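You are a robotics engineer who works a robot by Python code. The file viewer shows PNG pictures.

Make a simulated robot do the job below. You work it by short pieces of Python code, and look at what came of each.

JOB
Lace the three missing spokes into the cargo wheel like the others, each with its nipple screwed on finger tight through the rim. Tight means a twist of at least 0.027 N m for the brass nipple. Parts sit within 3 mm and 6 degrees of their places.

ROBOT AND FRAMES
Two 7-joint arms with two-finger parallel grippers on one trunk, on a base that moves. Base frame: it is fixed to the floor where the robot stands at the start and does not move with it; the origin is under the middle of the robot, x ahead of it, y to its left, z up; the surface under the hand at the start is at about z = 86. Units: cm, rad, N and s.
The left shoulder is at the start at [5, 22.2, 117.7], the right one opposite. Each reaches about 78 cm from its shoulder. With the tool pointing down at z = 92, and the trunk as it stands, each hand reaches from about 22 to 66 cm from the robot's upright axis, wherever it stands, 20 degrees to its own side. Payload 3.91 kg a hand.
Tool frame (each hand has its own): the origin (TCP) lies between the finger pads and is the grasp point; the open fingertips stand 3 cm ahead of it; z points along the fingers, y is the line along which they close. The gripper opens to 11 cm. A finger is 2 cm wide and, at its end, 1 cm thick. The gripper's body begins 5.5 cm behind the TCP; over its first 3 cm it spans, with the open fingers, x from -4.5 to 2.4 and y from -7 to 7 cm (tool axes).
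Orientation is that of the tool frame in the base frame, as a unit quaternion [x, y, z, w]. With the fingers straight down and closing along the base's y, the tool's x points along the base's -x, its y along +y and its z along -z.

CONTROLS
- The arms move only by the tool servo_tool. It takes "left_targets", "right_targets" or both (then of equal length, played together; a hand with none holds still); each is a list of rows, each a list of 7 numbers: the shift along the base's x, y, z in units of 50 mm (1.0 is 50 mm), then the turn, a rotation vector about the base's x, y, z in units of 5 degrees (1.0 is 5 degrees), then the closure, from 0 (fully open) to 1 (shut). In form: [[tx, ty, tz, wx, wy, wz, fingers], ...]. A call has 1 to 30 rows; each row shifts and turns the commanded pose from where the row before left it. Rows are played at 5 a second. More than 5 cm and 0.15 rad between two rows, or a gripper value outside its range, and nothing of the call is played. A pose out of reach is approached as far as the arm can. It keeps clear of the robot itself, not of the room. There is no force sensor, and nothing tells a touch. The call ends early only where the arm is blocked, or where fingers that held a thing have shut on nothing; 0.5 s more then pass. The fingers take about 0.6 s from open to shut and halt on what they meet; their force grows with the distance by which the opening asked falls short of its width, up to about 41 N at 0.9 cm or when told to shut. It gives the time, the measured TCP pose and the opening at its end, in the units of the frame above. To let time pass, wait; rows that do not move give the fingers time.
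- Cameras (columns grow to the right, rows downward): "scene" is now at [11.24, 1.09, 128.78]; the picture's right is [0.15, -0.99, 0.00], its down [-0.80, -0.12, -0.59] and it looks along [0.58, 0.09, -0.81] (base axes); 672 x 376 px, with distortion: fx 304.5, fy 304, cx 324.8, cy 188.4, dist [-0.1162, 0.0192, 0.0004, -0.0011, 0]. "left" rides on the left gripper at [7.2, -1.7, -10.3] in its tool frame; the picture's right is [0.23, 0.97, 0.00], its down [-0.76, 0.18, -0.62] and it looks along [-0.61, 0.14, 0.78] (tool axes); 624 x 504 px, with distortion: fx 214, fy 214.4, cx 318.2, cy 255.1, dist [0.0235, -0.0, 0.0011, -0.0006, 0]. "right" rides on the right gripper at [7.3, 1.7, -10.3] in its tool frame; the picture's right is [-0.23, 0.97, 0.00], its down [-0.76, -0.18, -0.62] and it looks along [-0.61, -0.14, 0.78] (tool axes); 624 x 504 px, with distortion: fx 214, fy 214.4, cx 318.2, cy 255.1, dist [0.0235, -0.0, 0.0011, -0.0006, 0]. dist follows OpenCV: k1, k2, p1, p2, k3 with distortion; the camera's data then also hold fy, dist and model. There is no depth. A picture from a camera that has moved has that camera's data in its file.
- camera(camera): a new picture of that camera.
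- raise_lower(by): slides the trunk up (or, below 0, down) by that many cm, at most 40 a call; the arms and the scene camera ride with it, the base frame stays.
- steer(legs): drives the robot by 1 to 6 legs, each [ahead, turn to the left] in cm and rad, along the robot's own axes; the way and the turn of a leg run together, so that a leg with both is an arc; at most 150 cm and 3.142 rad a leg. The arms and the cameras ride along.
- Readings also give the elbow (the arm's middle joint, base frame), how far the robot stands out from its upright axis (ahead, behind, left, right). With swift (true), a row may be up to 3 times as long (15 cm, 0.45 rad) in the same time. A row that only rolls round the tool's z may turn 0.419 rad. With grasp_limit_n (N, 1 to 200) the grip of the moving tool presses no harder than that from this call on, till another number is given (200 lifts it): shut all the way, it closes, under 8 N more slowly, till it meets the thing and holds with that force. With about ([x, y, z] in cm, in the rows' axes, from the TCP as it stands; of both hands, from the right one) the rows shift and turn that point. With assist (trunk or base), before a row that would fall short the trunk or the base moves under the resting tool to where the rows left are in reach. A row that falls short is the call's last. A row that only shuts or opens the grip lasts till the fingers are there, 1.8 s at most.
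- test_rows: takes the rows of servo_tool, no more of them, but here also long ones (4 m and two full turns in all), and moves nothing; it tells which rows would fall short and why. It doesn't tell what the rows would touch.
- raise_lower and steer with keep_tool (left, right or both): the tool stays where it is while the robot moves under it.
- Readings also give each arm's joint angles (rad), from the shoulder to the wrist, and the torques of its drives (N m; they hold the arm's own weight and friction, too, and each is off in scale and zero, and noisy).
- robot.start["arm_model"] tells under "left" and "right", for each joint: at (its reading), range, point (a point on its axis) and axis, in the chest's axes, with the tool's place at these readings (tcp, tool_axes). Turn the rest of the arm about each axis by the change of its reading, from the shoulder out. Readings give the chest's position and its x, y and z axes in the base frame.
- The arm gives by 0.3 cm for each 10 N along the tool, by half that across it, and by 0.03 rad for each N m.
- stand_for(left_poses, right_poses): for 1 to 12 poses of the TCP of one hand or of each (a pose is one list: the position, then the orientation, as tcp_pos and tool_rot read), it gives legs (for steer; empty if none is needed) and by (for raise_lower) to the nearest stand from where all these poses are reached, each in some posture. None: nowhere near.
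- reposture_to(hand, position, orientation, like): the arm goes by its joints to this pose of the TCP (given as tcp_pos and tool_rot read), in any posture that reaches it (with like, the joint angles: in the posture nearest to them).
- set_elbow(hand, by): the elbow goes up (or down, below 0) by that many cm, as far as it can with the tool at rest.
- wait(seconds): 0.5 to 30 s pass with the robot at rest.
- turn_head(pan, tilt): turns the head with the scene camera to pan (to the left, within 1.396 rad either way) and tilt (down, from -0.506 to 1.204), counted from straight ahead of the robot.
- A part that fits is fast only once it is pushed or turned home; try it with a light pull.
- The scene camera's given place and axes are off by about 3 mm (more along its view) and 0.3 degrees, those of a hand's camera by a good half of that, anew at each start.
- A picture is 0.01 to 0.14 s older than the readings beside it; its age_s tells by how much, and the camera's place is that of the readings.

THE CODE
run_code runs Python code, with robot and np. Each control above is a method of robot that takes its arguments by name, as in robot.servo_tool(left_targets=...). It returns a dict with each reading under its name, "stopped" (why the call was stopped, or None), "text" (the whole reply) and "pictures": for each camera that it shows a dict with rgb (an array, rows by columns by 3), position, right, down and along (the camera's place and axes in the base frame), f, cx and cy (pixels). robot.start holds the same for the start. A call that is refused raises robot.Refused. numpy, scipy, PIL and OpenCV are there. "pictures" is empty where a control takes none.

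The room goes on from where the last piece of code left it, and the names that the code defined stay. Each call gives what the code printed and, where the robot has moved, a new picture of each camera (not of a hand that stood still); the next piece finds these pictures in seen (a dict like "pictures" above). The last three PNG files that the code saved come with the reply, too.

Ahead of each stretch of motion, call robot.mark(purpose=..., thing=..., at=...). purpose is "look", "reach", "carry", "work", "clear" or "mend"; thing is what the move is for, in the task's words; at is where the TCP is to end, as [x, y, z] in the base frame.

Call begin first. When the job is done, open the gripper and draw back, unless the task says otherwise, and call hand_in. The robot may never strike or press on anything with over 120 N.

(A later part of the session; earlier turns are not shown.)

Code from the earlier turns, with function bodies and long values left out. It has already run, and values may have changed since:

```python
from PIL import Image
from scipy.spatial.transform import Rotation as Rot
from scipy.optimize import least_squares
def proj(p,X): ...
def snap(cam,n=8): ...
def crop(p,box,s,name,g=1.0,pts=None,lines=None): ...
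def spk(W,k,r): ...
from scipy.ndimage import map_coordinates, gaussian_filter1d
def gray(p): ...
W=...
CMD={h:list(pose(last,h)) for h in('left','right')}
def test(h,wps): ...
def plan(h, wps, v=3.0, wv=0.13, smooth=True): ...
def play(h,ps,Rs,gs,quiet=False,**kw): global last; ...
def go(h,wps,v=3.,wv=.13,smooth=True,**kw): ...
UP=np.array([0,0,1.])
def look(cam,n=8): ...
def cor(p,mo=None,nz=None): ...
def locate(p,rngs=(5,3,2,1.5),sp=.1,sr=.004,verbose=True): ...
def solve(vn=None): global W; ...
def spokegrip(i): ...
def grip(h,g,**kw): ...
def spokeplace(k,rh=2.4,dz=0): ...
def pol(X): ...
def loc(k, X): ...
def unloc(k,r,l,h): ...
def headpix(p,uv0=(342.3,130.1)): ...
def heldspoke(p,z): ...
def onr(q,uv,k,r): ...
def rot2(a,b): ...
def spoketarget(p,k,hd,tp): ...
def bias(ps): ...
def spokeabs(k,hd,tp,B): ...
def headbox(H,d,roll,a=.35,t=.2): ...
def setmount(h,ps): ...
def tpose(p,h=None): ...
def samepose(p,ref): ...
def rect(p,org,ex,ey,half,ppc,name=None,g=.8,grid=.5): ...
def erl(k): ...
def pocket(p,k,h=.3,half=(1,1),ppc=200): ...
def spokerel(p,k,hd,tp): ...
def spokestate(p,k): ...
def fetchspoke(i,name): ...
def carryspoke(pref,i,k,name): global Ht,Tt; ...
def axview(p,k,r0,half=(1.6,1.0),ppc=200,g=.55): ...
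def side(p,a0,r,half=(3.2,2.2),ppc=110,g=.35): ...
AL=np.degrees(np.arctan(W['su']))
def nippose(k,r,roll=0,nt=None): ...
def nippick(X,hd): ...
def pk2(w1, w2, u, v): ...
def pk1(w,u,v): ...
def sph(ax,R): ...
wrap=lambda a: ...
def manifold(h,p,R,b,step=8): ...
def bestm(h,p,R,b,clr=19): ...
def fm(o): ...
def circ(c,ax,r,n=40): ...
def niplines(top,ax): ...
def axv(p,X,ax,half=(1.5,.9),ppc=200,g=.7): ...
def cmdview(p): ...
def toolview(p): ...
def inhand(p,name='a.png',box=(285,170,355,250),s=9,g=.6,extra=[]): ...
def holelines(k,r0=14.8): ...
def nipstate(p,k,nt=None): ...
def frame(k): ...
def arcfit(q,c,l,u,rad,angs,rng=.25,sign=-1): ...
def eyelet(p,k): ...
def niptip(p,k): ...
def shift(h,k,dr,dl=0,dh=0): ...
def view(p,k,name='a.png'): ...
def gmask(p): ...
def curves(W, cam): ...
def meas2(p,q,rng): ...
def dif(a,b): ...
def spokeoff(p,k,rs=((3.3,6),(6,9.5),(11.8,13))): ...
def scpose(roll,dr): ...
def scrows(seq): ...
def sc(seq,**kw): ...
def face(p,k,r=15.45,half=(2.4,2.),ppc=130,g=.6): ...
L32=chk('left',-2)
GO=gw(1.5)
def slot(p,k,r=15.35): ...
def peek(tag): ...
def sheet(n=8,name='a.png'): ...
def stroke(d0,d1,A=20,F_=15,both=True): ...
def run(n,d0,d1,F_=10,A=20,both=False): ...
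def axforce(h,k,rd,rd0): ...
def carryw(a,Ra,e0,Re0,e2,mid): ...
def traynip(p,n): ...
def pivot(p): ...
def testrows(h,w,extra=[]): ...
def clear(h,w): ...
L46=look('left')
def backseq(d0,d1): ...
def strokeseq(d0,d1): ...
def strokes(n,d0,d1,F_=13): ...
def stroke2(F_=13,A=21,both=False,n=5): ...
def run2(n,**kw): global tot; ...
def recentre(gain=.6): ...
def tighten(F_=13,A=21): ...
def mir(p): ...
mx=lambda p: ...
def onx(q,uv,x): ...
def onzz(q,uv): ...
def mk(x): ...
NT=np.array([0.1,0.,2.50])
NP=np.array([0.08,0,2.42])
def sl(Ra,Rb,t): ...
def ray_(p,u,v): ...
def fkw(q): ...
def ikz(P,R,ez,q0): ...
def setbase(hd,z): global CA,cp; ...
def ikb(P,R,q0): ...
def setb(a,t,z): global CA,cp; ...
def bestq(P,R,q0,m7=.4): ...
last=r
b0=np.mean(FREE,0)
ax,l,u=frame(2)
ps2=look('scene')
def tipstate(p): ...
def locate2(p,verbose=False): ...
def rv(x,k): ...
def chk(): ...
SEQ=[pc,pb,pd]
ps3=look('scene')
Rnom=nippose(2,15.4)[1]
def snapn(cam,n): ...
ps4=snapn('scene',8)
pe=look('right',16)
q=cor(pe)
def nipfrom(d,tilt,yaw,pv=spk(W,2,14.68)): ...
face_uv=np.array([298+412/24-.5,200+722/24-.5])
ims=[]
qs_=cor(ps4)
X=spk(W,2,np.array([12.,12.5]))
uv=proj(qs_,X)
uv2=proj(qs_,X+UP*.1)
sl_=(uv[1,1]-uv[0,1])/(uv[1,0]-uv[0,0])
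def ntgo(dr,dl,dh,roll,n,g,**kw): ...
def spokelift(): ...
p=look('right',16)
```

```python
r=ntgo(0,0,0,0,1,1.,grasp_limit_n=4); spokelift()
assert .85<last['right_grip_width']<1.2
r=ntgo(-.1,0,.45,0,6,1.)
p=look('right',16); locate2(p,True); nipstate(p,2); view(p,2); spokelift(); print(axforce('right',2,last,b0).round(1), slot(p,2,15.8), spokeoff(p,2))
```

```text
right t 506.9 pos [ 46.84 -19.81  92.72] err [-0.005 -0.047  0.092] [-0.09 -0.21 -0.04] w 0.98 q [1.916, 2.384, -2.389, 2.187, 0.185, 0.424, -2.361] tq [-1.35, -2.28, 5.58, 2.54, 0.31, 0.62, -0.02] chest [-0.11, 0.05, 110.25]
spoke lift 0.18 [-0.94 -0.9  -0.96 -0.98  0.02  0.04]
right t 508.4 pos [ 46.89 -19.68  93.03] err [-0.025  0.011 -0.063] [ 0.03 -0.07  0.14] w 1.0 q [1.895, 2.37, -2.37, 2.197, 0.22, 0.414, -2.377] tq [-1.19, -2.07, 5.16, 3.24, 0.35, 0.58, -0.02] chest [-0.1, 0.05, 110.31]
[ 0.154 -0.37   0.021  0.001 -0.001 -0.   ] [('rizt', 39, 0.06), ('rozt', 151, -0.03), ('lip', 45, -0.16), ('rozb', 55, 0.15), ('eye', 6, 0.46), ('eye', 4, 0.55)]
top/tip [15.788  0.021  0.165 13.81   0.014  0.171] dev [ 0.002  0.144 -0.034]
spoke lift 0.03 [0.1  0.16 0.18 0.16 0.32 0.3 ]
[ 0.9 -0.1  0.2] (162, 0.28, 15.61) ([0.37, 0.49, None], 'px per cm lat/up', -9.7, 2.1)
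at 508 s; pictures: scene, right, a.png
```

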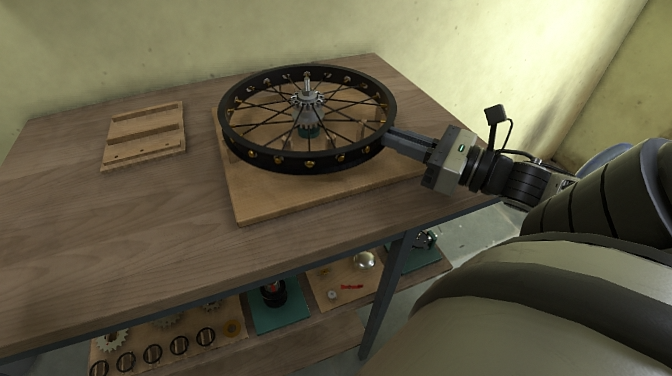

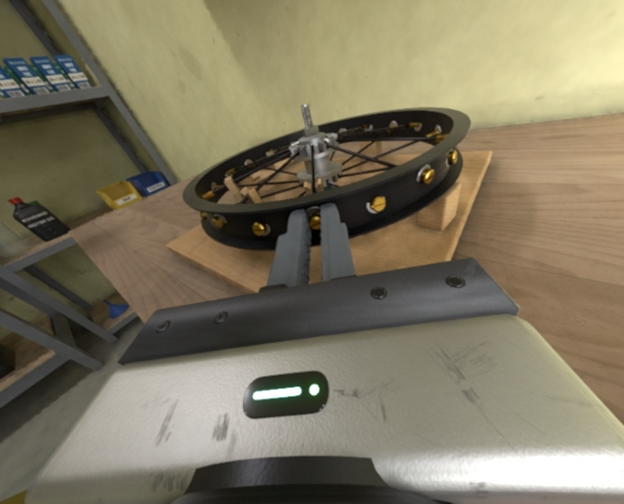

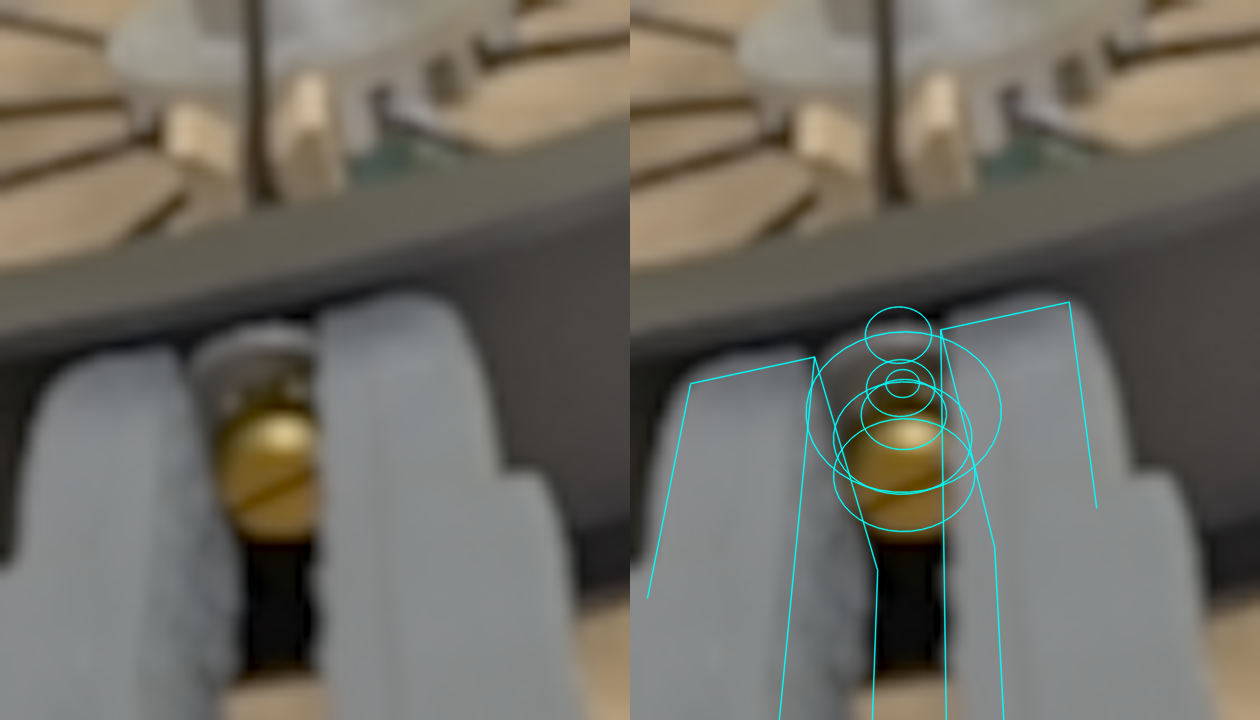

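```python
robot.mark(purpose='work',thing='screw the third nipple onto its spoke',at=nippose(2,15.4)[0].tolist())
r=ntgo(-.42,-.02,-.06,0,5,1.,grasp_limit_n=7)
p=look('right',16); locate2(p,True); nipstate(p,2); view(p,2); x=spokelift(); print(axforce('right',2,last,b0).round(1), slot(p,2,15.4), spokeoff(p,2))
Image.fromarray(np.hstack([rv(L46,0),rv(L32,-2),rv(p,2)])).save('b.png'); print(slot(L46,0),slot(L32,-2))
Image.fromarray(np.hstack([crop(y,(312,95,402,145),7,None,.7) for y in (ps3,x)])).save('c.png')
```

```text
right t 509.8 pos [ 47.07 -19.41  93.14] err [-0.122 -0.035  0.045] [-0.   -0.    0.11] w 0.99 q [1.913, 2.365, -2.382, 2.197, 0.222, 0.401, -2.381] tq [-1.29, -2.64, 5.49, 2.96, 0.21, 0.74, 0.05] chest [-0.13, 0.03, 110.31]
[ 0.289 -0.311  0.143  0.001 -0.001  0.002] [('rizt', 35, 0.09), ('rozt', 152, -0.02), ('lip', 40, -0.17), ('rozb', 53, 0.17), ('eye', 6, 0.72), ('eye', 4, 0.4)]
top/tip [15.458 -0.026  0.101 13.481 -0.03   0.11 ] dev [ 0.091  0.117 -0.039]
spoke lift -0.03 [0.48 0.56 0.52 0.52 0.38 0.32]
[ 0.2 -0.6  0.6] (164, 0.25, 15.4) ([None, 0.37, None], 'px per cm lat/up', -9.8, 2.1)
(10, 0.38, 15.3) (30, 0.36, 15.38)
at 510 s; pictures: scene, right, a.png, b.png, c.png
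```

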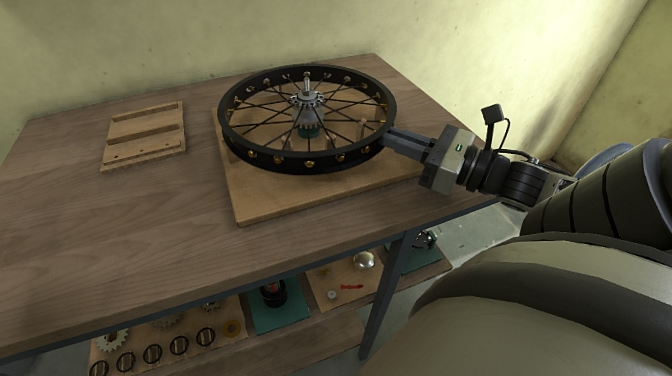

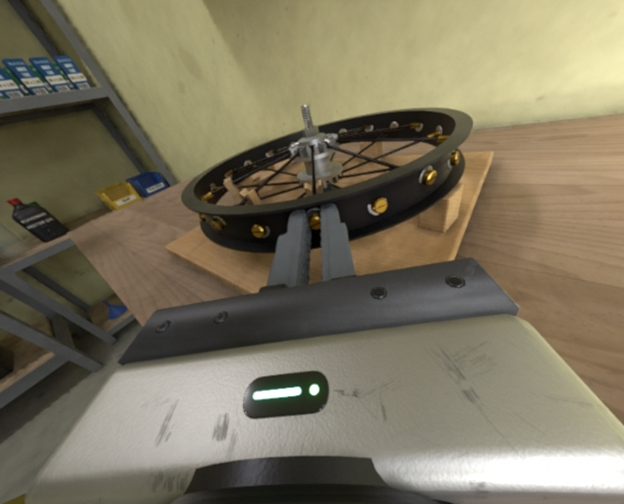

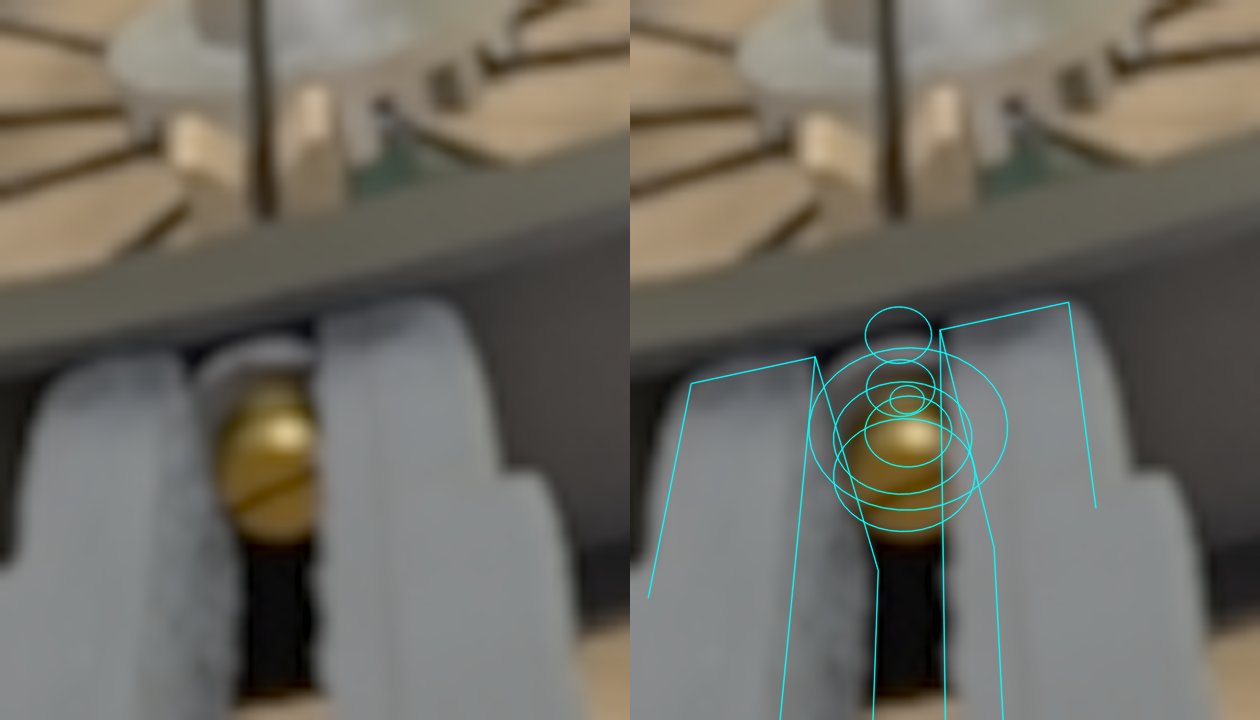

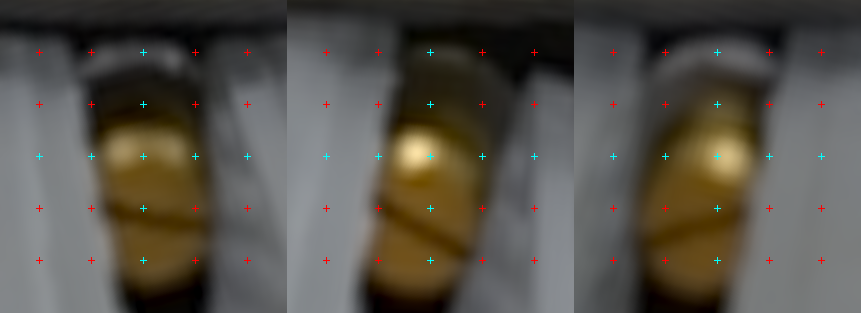

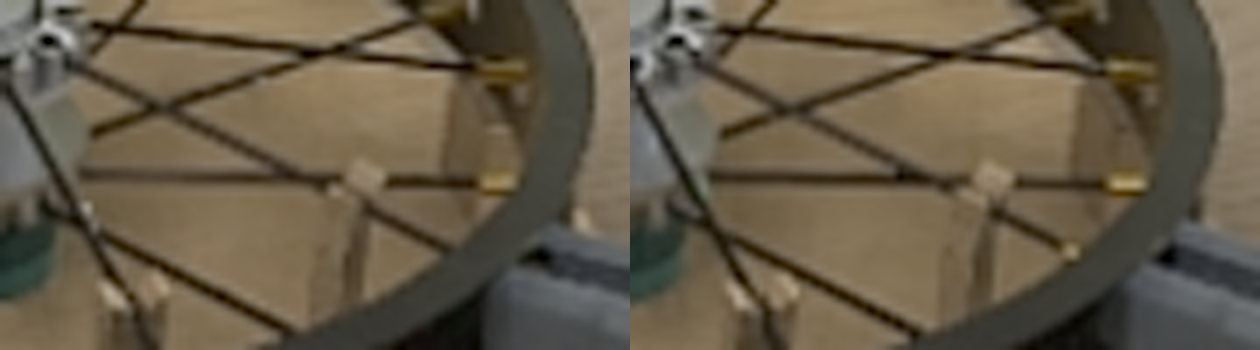

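```python
Rn=CMD['right'][1]
HIST=[]; SC=dict(h='right',k=2,P=CMD['right'][0]+Rn.apply(NP)+ax*.11+l*.01-UP*.03,R=Rnom,roll=0.,dr=0.)
r=sc([(0,0,1.,1),(21,0,1.,4)],grasp_limit_n=13); print([x for x in r['text'].split('\n') if 'reach' in x or 'allow' in x])
p=peek('turned'); print(axforce('right',2,last,b0).round(1)); view(p,2); spokelift()
```

```text
right t 511.4 pos [ 47.17 -19.55  93.13] err [-0.178 -0.18   0.067] [ 0.19  0.05 -0.07] w 1.0 q [1.833, 2.283, -2.361, 2.155, 0.365, 0.492, -2.124] tq [0.07, -2.98, 5.42, 3.46, 0.33, 0.69, 0.09] chest [-0.13, 0.02, 110.31]
["right joints allow a turn about the tool's z of: [5.76, -1.745]"]
turned t 511.4 w 1.0 slot,score,r (4, 0.25, 15.36) tool [15.47  0.07  0.12] tq [0.33, 0.69, 0.09]
[ 4.4 -0.2  0.2]
spoke lift -0.05 [0.56 0.66 0.72 0.68 0.38 0.38]
at 511 s; pictures: scene, right, a.png
```

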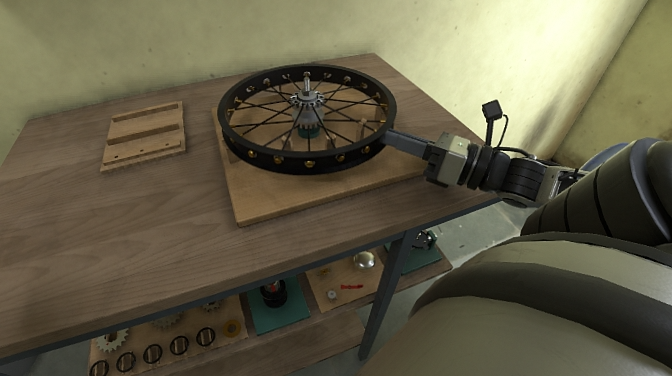

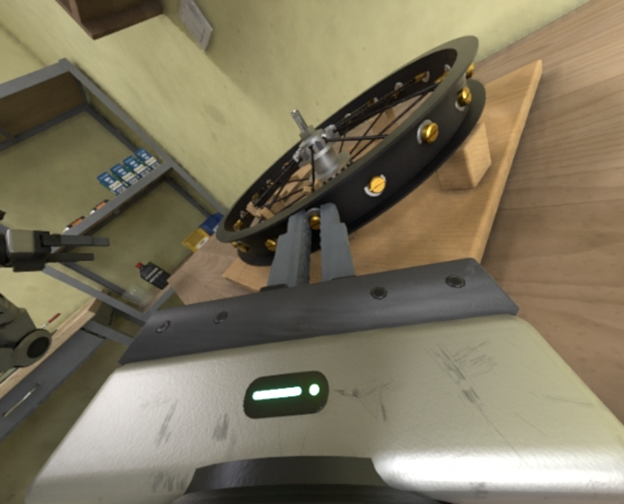

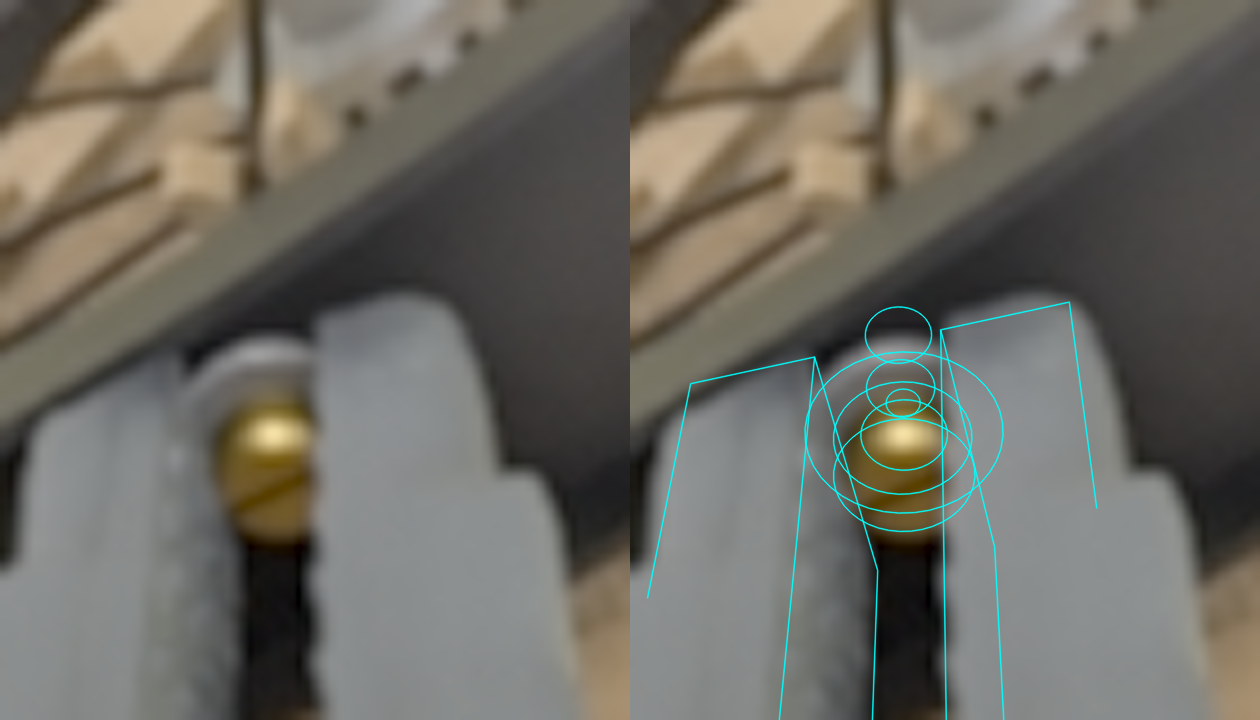

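```python
SC['P']=SC['P']-ax*.15-UP*.04
r=sc([(21,0,GO,2),(-21,0,GO,5)]); print([x for x in r['text'].split('\n') if 'reach' in x or 'allow' in x])
p=peek('back'); print(axforce('right',2,last,b0).round(1)); view(p,2); spokelift(); sheet(4,'b.png')
```

```text
right t 513.4 pos [ 47.38 -19.27  93.06] err [0.277 0.07  0.059] [-0.09 -0.13  0.17] w 1.66 q [2.012, 2.456, -2.417, 2.225, 0.024, 0.337, -2.599] tq [-1.56, -2.5, 5.52, 3.4, 0.38, 0.53, 0.1] chest [-0.11, 0.05, 110.31]
["right joints allow a turn about the tool's z of: [6.283, -0.698]"]
back t 513.4 w 1.66 slot,score,r (2, 0.25, 15.36) tool [15.35  0.06 -0.01] tq [0.38, 0.53, 0.1]
[1.3 0.3 0.5]
spoke lift -0.02 [0.4  0.52 0.54 0.5  0.38 0.4 ]
at 513 s; pictures: scene, right, a.png, b.png
```

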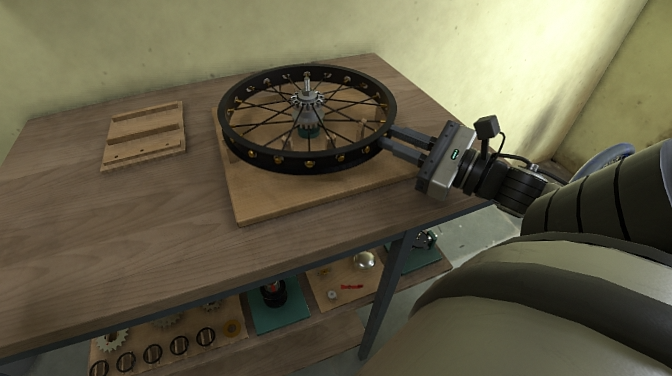

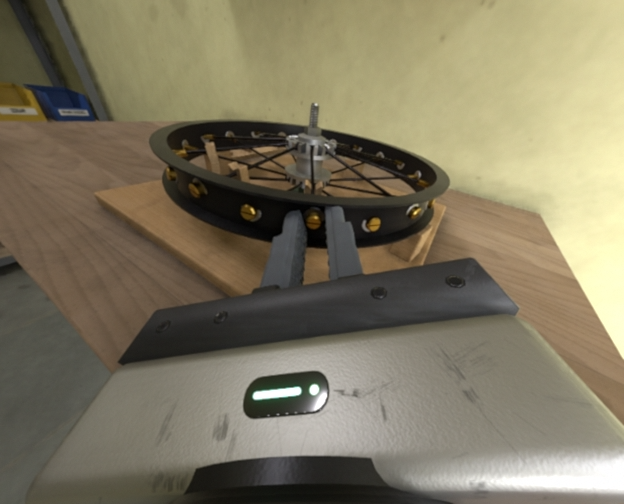

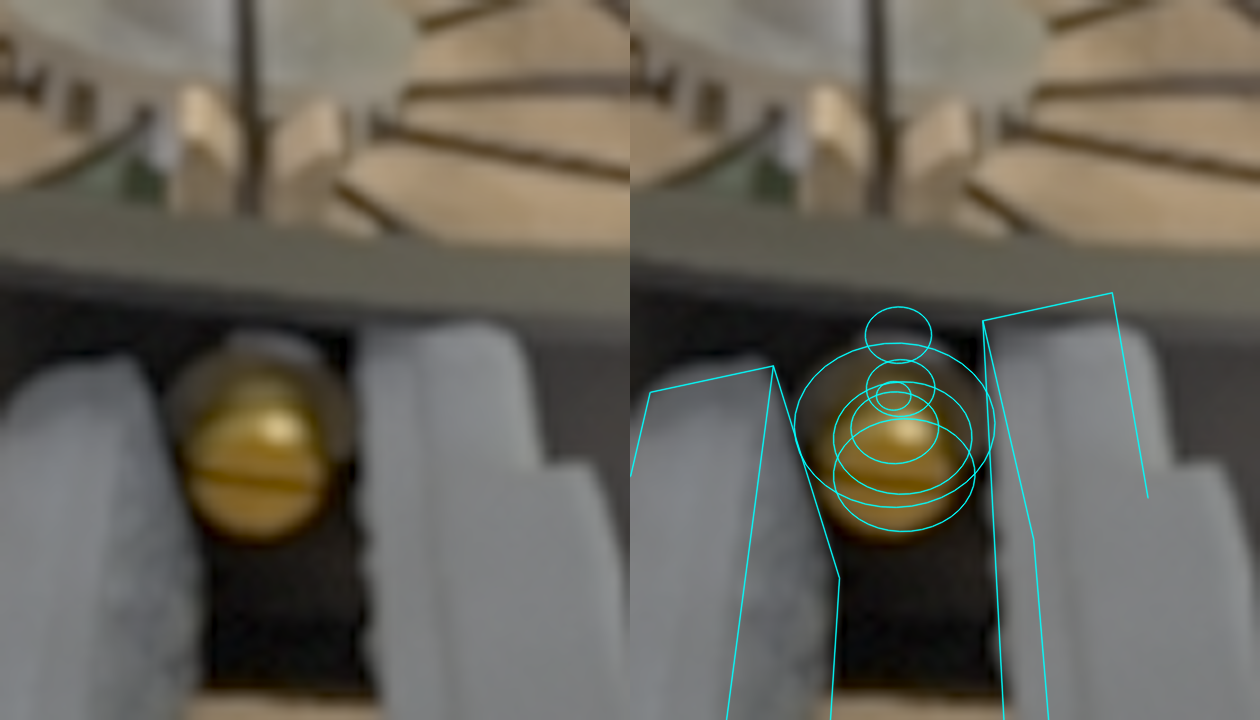

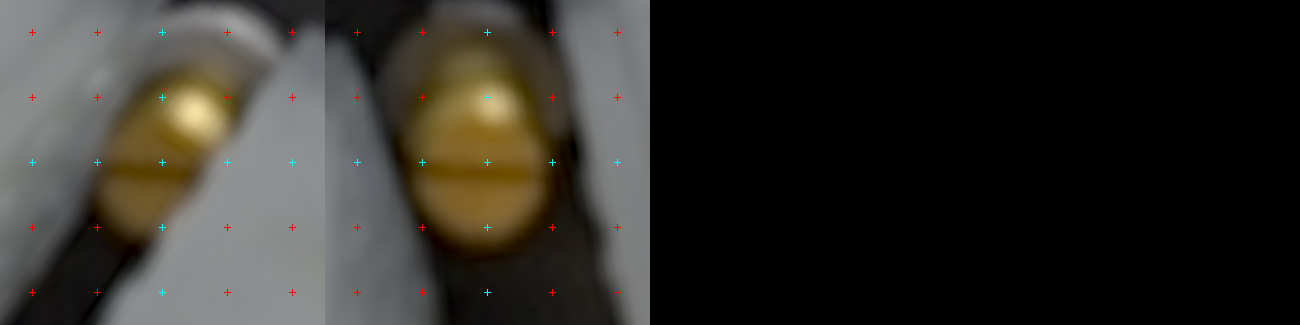

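```python
TG=np.array([15.40,-.02,.02]); tot=18
run2(5); sheet(8); print(last['right_joint angles'], last['chest position'])
```

```text
back t 517.3 w 1.47 slot,score,r (32, 0.28, 15.38) tool [15.38 -0.01 -0.04] tq [0.19, 0.48, 0.04]
    gain 30 force [ 2.5 -0.4 -1. ]
back t 521.2 w 1.49 slot,score,r (60, 0.18, 15.36) tool [15.49 -0.01  0.03] tq [0.34, 0.64, 0.08]
    gain 28 force [-0.4 -0.4  0.2]
back t 525.2 w 1.46 slot,score,r (96, 0.23, 15.37) tool [15.4   0.01  0.02] tq [0.22, 0.67, 0.02]
    gain 36 force [ 1.5 -0.6 -0.5]
back t 529.0 w 1.47 slot,score,r (129, 0.31, 15.44) tool [15.43  0.02  0.02] tq [0.37, 0.45, 0.12]
    gain 33 force [ 2.3  0.3 -0.2]
back t 532.7 w 1.49 slot,score,r (159, 0.26, 15.46) tool [15.43  0.02 -0.07] tq [0.27, 0.46, 0.06]
    gain 30 force [ 4.7  0.1 -1.2]
total 175
[1.997, 2.447, -2.416, 2.227, 0.07, 0.34, -2.641] [0.08, 0.04, 110.4]
at 533 s; pictures: scene, a.png
```

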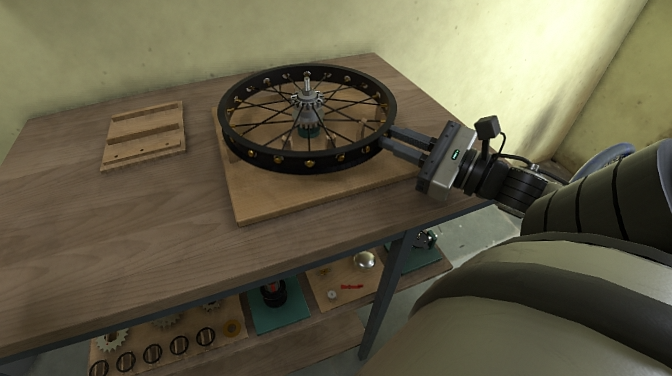

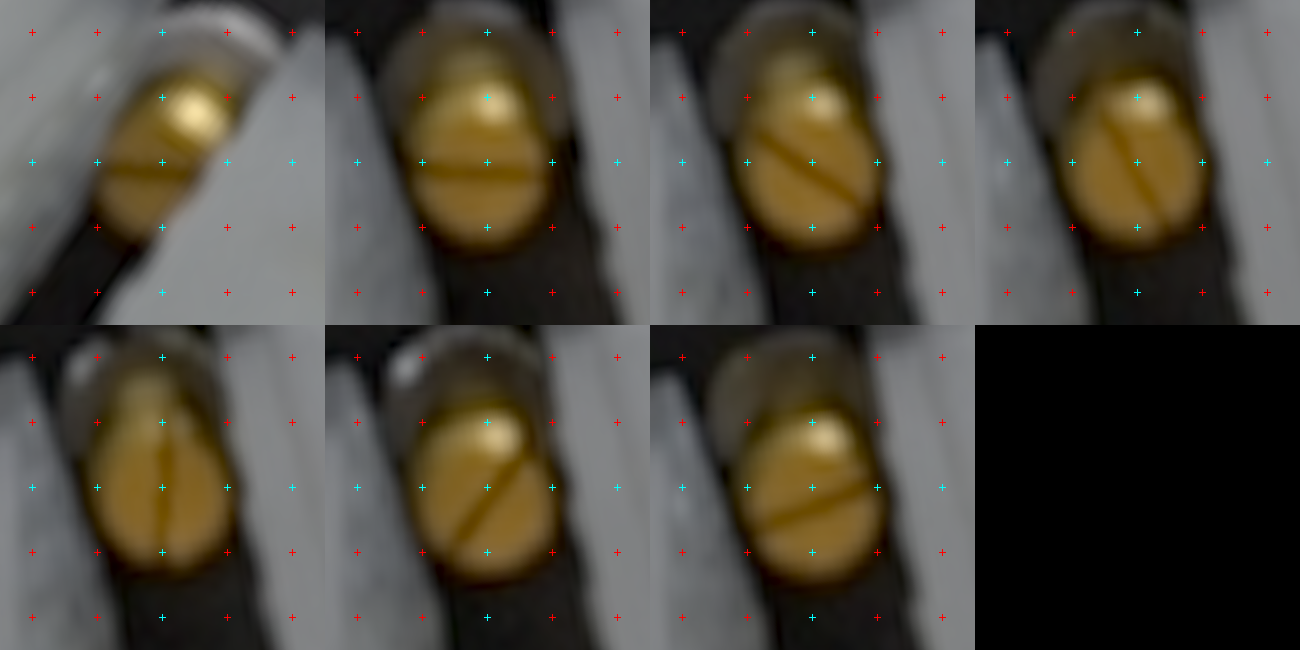

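```python
SC['P']=SC['P']+UP*.05
sc([(-21,0,1.,1)],quiet=True,grasp_limit_n=13)
sc([(21,0,1.,5),(21,.45,1.,3)]); p=peek('pull'); print(axforce('right',2,last,b0).round(1)); nipstate(p,2); view(p,2); spokelift()
```

```text
right t 535.4 pos [ 47.19 -19.48  93.14] err [0.299 0.291 0.156] [-0.01  0.1   0.11] w 0.96 q [1.82, 2.283, -2.354, 2.159, 0.368, 0.494, -2.129] tq [-2.72, 0.2, 5.8, 1.68, 0.17, 1.13, 0.08] chest [0.06, 0.06, 110.45]
pull t 535.4 w 0.96 slot,score,r (20, 0.2, 15.33) tool [15.48  0.04  0.07] tq [0.17, 1.13, 0.08]
[-11.8  -0.5   4.1]
top/tip [15.479  0.044  0.068 13.501  0.032  0.07 ] dev [-0.385  0.223 -0.051]
spoke lift 0.13 [-0.74 -0.66 -0.66 -0.72  0.02 -0.04]
at 535 s; pictures: scene, right, a.png
```

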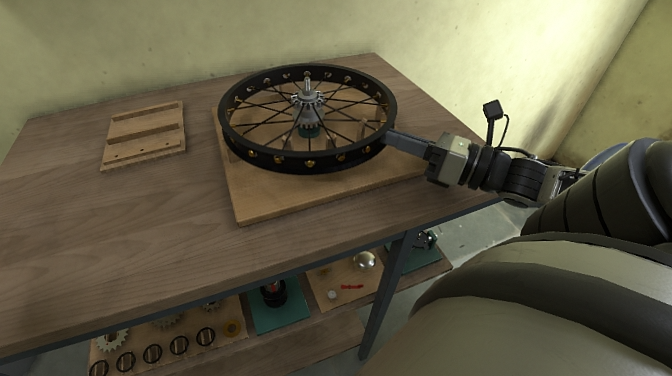

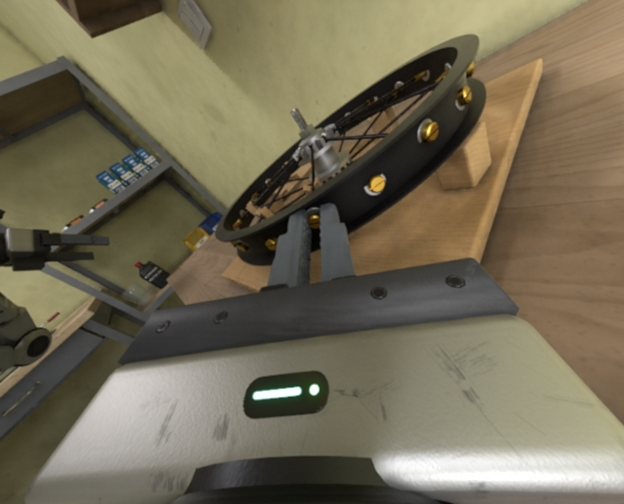

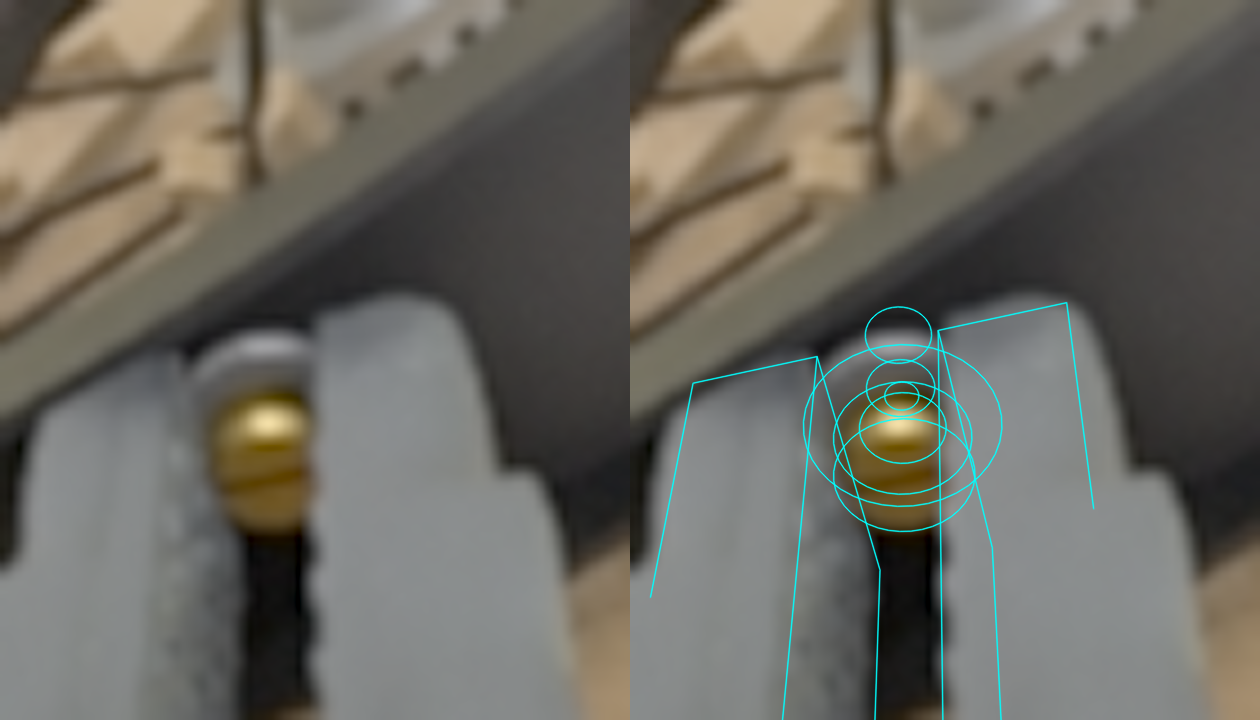

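```python
xp=snapn('scene',6)
sc([(21,0.05,1.,2),(21,0,GO,2),(-21,0,GO,5)]); p=peek('back'); print(axforce('right',2,last,b0).round(1)); x=spokelift()
tot+=(HIST[-1][2][0]-159+60)%180-60; print(tot)
Image.fromarray(np.hstack([crop(y,(290,80,350,130),8,None,.7) for y in (ps2,xp,x)])).save('c.png')
Image.fromarray(np.hstack([crop(y,(285,122,350,242),8,None,.7) for y in (HIST[1][1],p)])).save('a.png')
```

```text
right t 537.6 pos [ 47.11 -19.33  93.14] err [ 0.051 -0.015  0.091] [-0.24 -0.19  0.16] w 1.48 q [1.998, 2.447, -2.414, 2.225, 0.063, 0.34, -2.634] tq [-1.4, -3.88, 5.26, 3.68, 0.33, 0.73, 0.07] chest [0.05, 0.06, 110.4]
back t 537.6 w 1.48 slot,score,r (9, 0.25, 15.45) tool [15.37  0.07  0.03] tq [0.33, 0.73, 0.07]
[ 3.7 -0.6 -0.1]
spoke lift -0.01 [0.24 0.36 0.36 0.32 0.28 0.28]
205
at 538 s; pictures: scene, right, c.png, a.png
```

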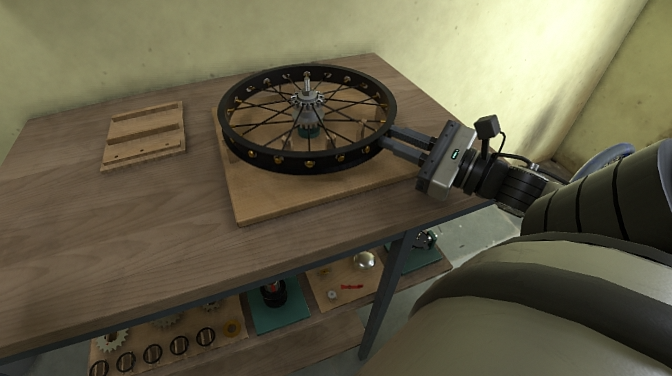

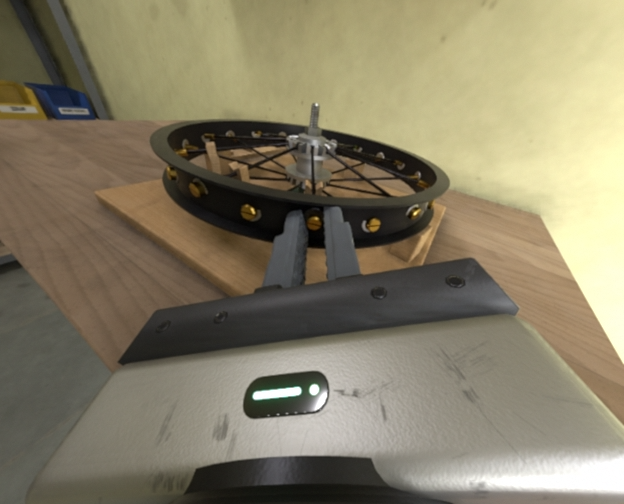

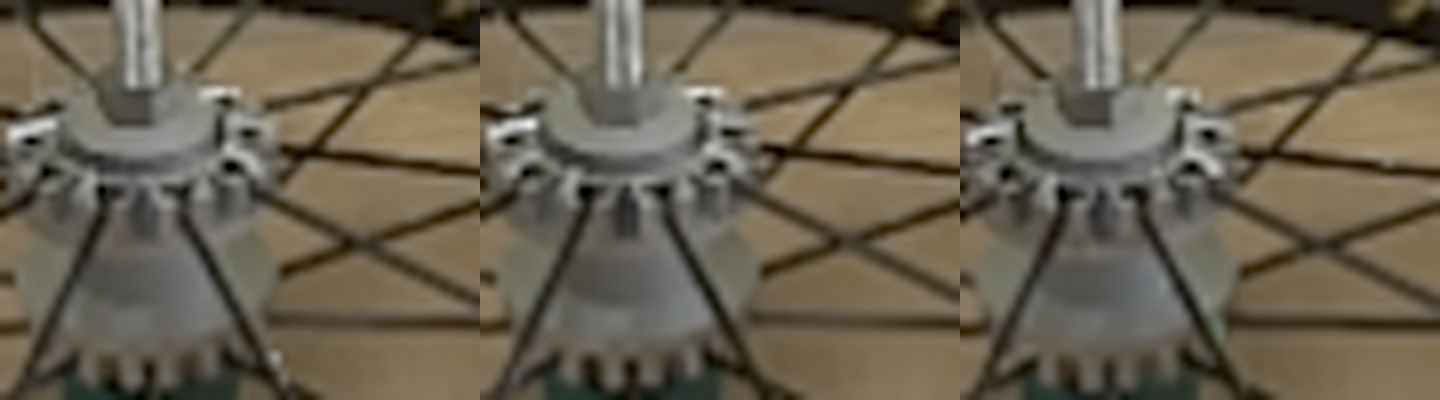

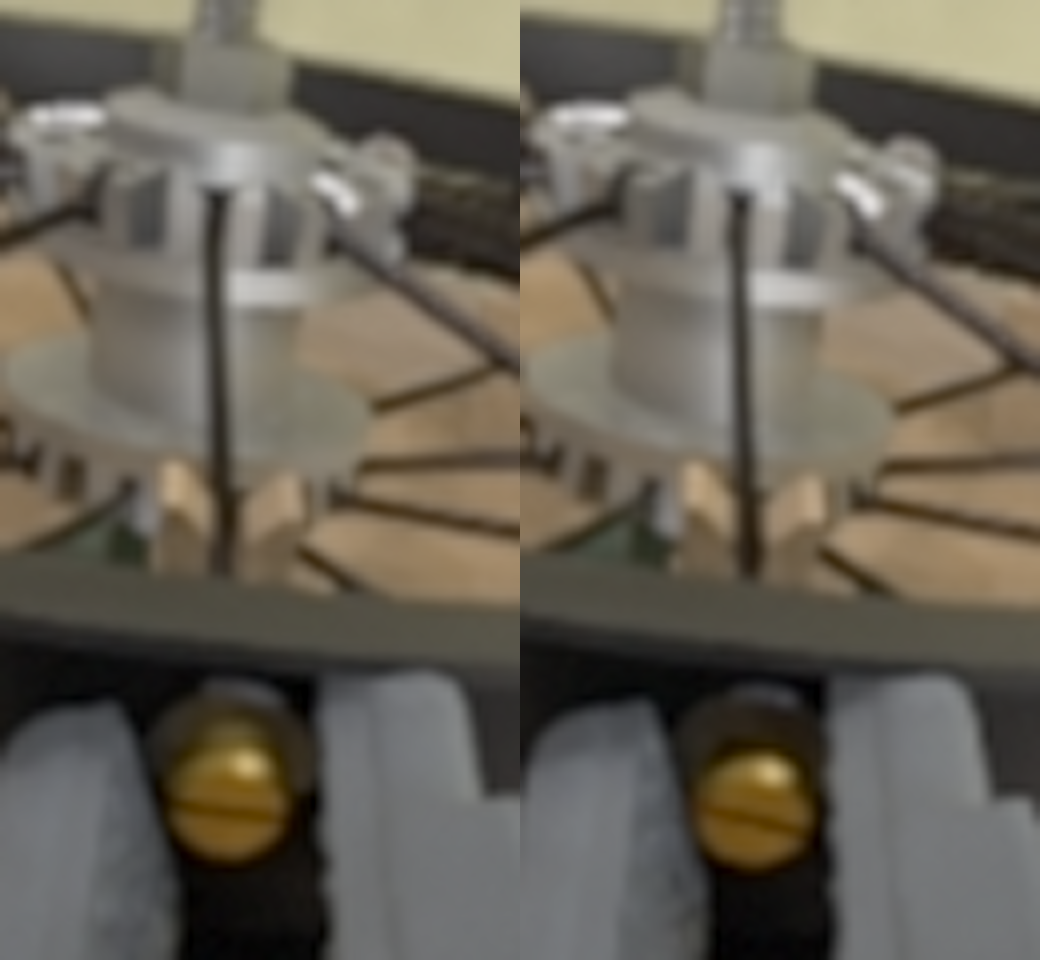

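```python
b00=b0.copy()
b0=np.mean([x[1]['rd']['right_joint torques'] for x in HIST if x[0]=='back'],0)
run2(12); sheet(12); print(last['right_joint angles'], last['chest position']); spokelift()
```

```text
back t 541.7 w 1.5 slot,score,r (43, 0.35, 15.47) tool [15.36 -0.01  0.02] tq [0.38, 0.78, 0.01]
    gain 34 force [-1.5 -0.   1.9]
back t 545.5 w 1.48 slot,score,r (86, 0.09, 15.45) tool [15.47 -0.01  0.04] tq [0.19, 0.62, 0.0]
    gain 43 force [-0.9 -0.5 -0.2]
back t 549.4 w 1.48 slot,score,r (119, 0.29, 15.45) tool [15.34  0.03  0.02] tq [0.13, 0.93, 0.04]
    gain 33 force [-0.9 -1.9  0.4]
back t 553.4 w 1.46 slot,score,r (153, 0.28, 15.46) tool [15.32 -0.04  0.02] tq [0.21, 0.74, 0.0]
    gain 34 force [ 0.2 -0.8  0.3]
back t 557.2 w 1.5 slot,score,r (6, 0.26, 15.43) tool [15.43  0.03  0.02] tq [0.21, 0.64, 0.04]
    gain 33 force [ 0.4 -0.5 -0.1]
back t 561.3 w 1.43 slot,score,r (36, 0.3, 15.41) tool [15.34  0.01  0.02] tq [0.25, 0.65, 0.04]
    gain 30 force [-1.  -0.   0.6]
back t 565.1 w 1.51 slot,score,r (78, 0.11, 15.42) tool [15.44  0.02  0.03] tq [0.32, 0.62, 0.06]
    gain 42 force [ 1.2 -0.2 -0.3]
back t 569.1 w 1.46 slot,score,r (116, 0.3, 15.39) tool [15.44 -0.06  0.03] tq [0.23, 0.53, 0.03]
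    gain 38 force [-0.7 -0.2 -0.4]
back t 573.1 w 1.49 slot,score,r (149, 0.29, 15.41) tool [15.36 -0.01  0.03] tq [0.38, 0.99, -0.02]
    gain 33 force [ 0.5 -0.9  1.4]
back t 577.5 w 1.49 slot,score,r (179, 0.24, 15.39) tool [15.43 -0.08  0.03] tq [0.22, 0.62, 0.03]
    gain 30 force [-1.1 -0.4 -0. ]
back t 581.0 w 1.49 slot,score,r (33, 0.29, 15.37) tool [15.42 -0.08  0.03] tq [0.32, 0.77, -0.02]
    gain 34 force [-0.1 -0.4  0.9]
back t 585.1 w 1.47 slot,score,r (76, 0.14, 15.35) tool [15.41  0.03  0.04] tq [0.19, 0.58, 0.02]
    gain 43 force [-1.8 -0.4  0.3]
total 632
[1.988, 2.438, -2.41, 2.227, 0.091, 0.337, -2.655] [-0.07, -0.07, 110.44]
spoke lift -0.03 [0.36 0.48 0.5  0.44 0.22 0.32]
at 585 s; pictures: scene, a.png
```

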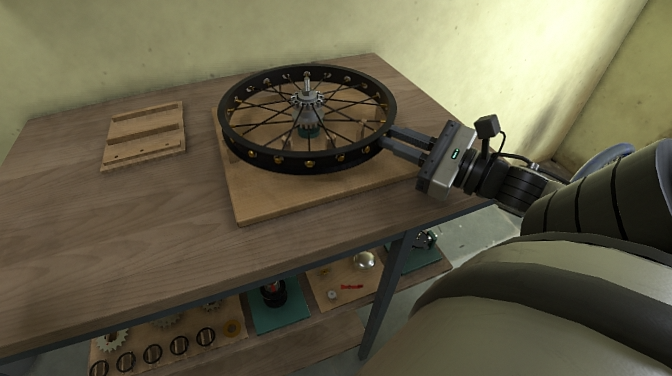

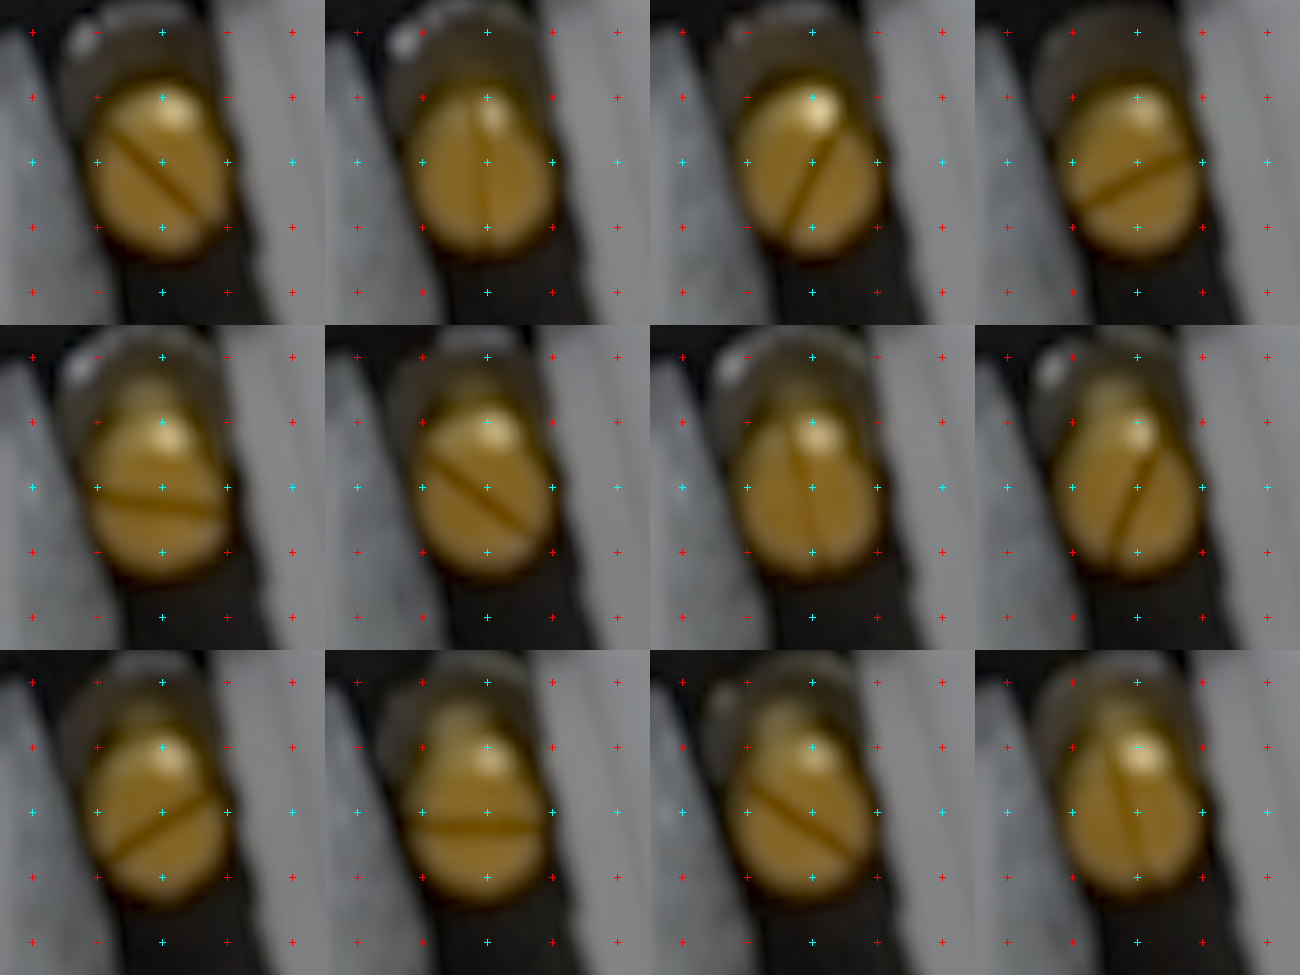

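```python
TG=np.array([15.39,-.015,.02])
run2(12); sheet(12); print(last['right_joint angles'], last['chest position']); spokelift()
```

```text
back t 588.9 w 1.5 slot,score,r (102, 0.23, 15.34) tool [15.35  0.    0.02] tq [0.22, 0.5, 0.03]
    gain 26 force [ 0.5  0.3 -0.1]
back t 593.0 w 1.47 slot,score,r (139, 0.32, 15.38) tool [15.43  0.02  0.03] tq [0.19, 0.8, 0.08]
    gain 37 force [-2.3 -0.8  0.8]
back t 596.6 w 1.51 slot,score,r (171, 0.23, 15.36) tool [15.38 -0.01  0.03] tq [0.37, 0.6, 0.05]
    gain 32 force [-0.5  0.9  1.2]
back t 600.3 w 1.48 slot,score,r (18, 0.29, 15.34) tool [15.37 -0.03  0.02] tq [0.26, 0.64, 0.07]
    gain 27 force [-1.7 -0.1  0.3]
back t 604.3 w 1.48 slot,score,r (52, 0.21, 15.34) tool [15.37 -0.04  0.03] tq [0.19, 0.7, -0.05]
    gain 34 force [ 1.3 -0.6 -0.3]
back t 608.7 w 1.42 slot,score,r (90, 0.17, 15.33) tool [15.41  0.01  0.04] tq [0.27, 0.77, -0.01]
    gain 38 force [-1.5 -0.   1.4]
back t 612.6 w 1.47 slot,score,r (127, 0.33, 15.35) tool [15.46 -0.05  0.04] tq [0.18, 0.82, -0.01]
    gain 37 force [-1.6 -0.9  0.9]
back t 616.3 w 1.47 slot,score,r (151, 0.28, 15.27) tool [15.38 -0.01  0.03] tq [0.18, 0.76, 0.03]
    gain 24 force [ 0.9 -0.6  0.6]
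back t 620.2 w 1.43 slot,score,r (7, 0.25, 15.32) tool [15.33 -0.03  0.02] tq [0.29, 0.76, 0.12]
    gain 36 force [-4.4  0.1  2. ]
back t 624.1 w 1.5 slot,score,r (33, 0.32, 15.32) tool [15.37  0.03  0.02] tq [0.33, 1.14, 0.01]
    gain 26 force [-1.4 -1.   3. ]
back t 627.9 w 1.52 slot,score,r (70, 0.12, 15.33) tool [15.4  -0.08  0.02] tq [0.25, 0.95, -0.04]
    gain 37 force [-1.7 -1.   1.6]
back t 631.6 w 1.45 slot,score,r (114, 0.31, 15.31) tool [15.49 -0.07  0.05] tq [0.23, 0.74, 0.03]
    gain 44 force [-0.1 -0.6  0.5]
total 1030
[1.969, 2.429, -2.409, 2.231, 0.152, 0.34, -2.712] [-0.1, -0.04, 110.46]
spoke lift -0.04 [0.22 0.32 0.36 0.36 0.08 0.12]
at 632 s; pictures: scene, a.png
```

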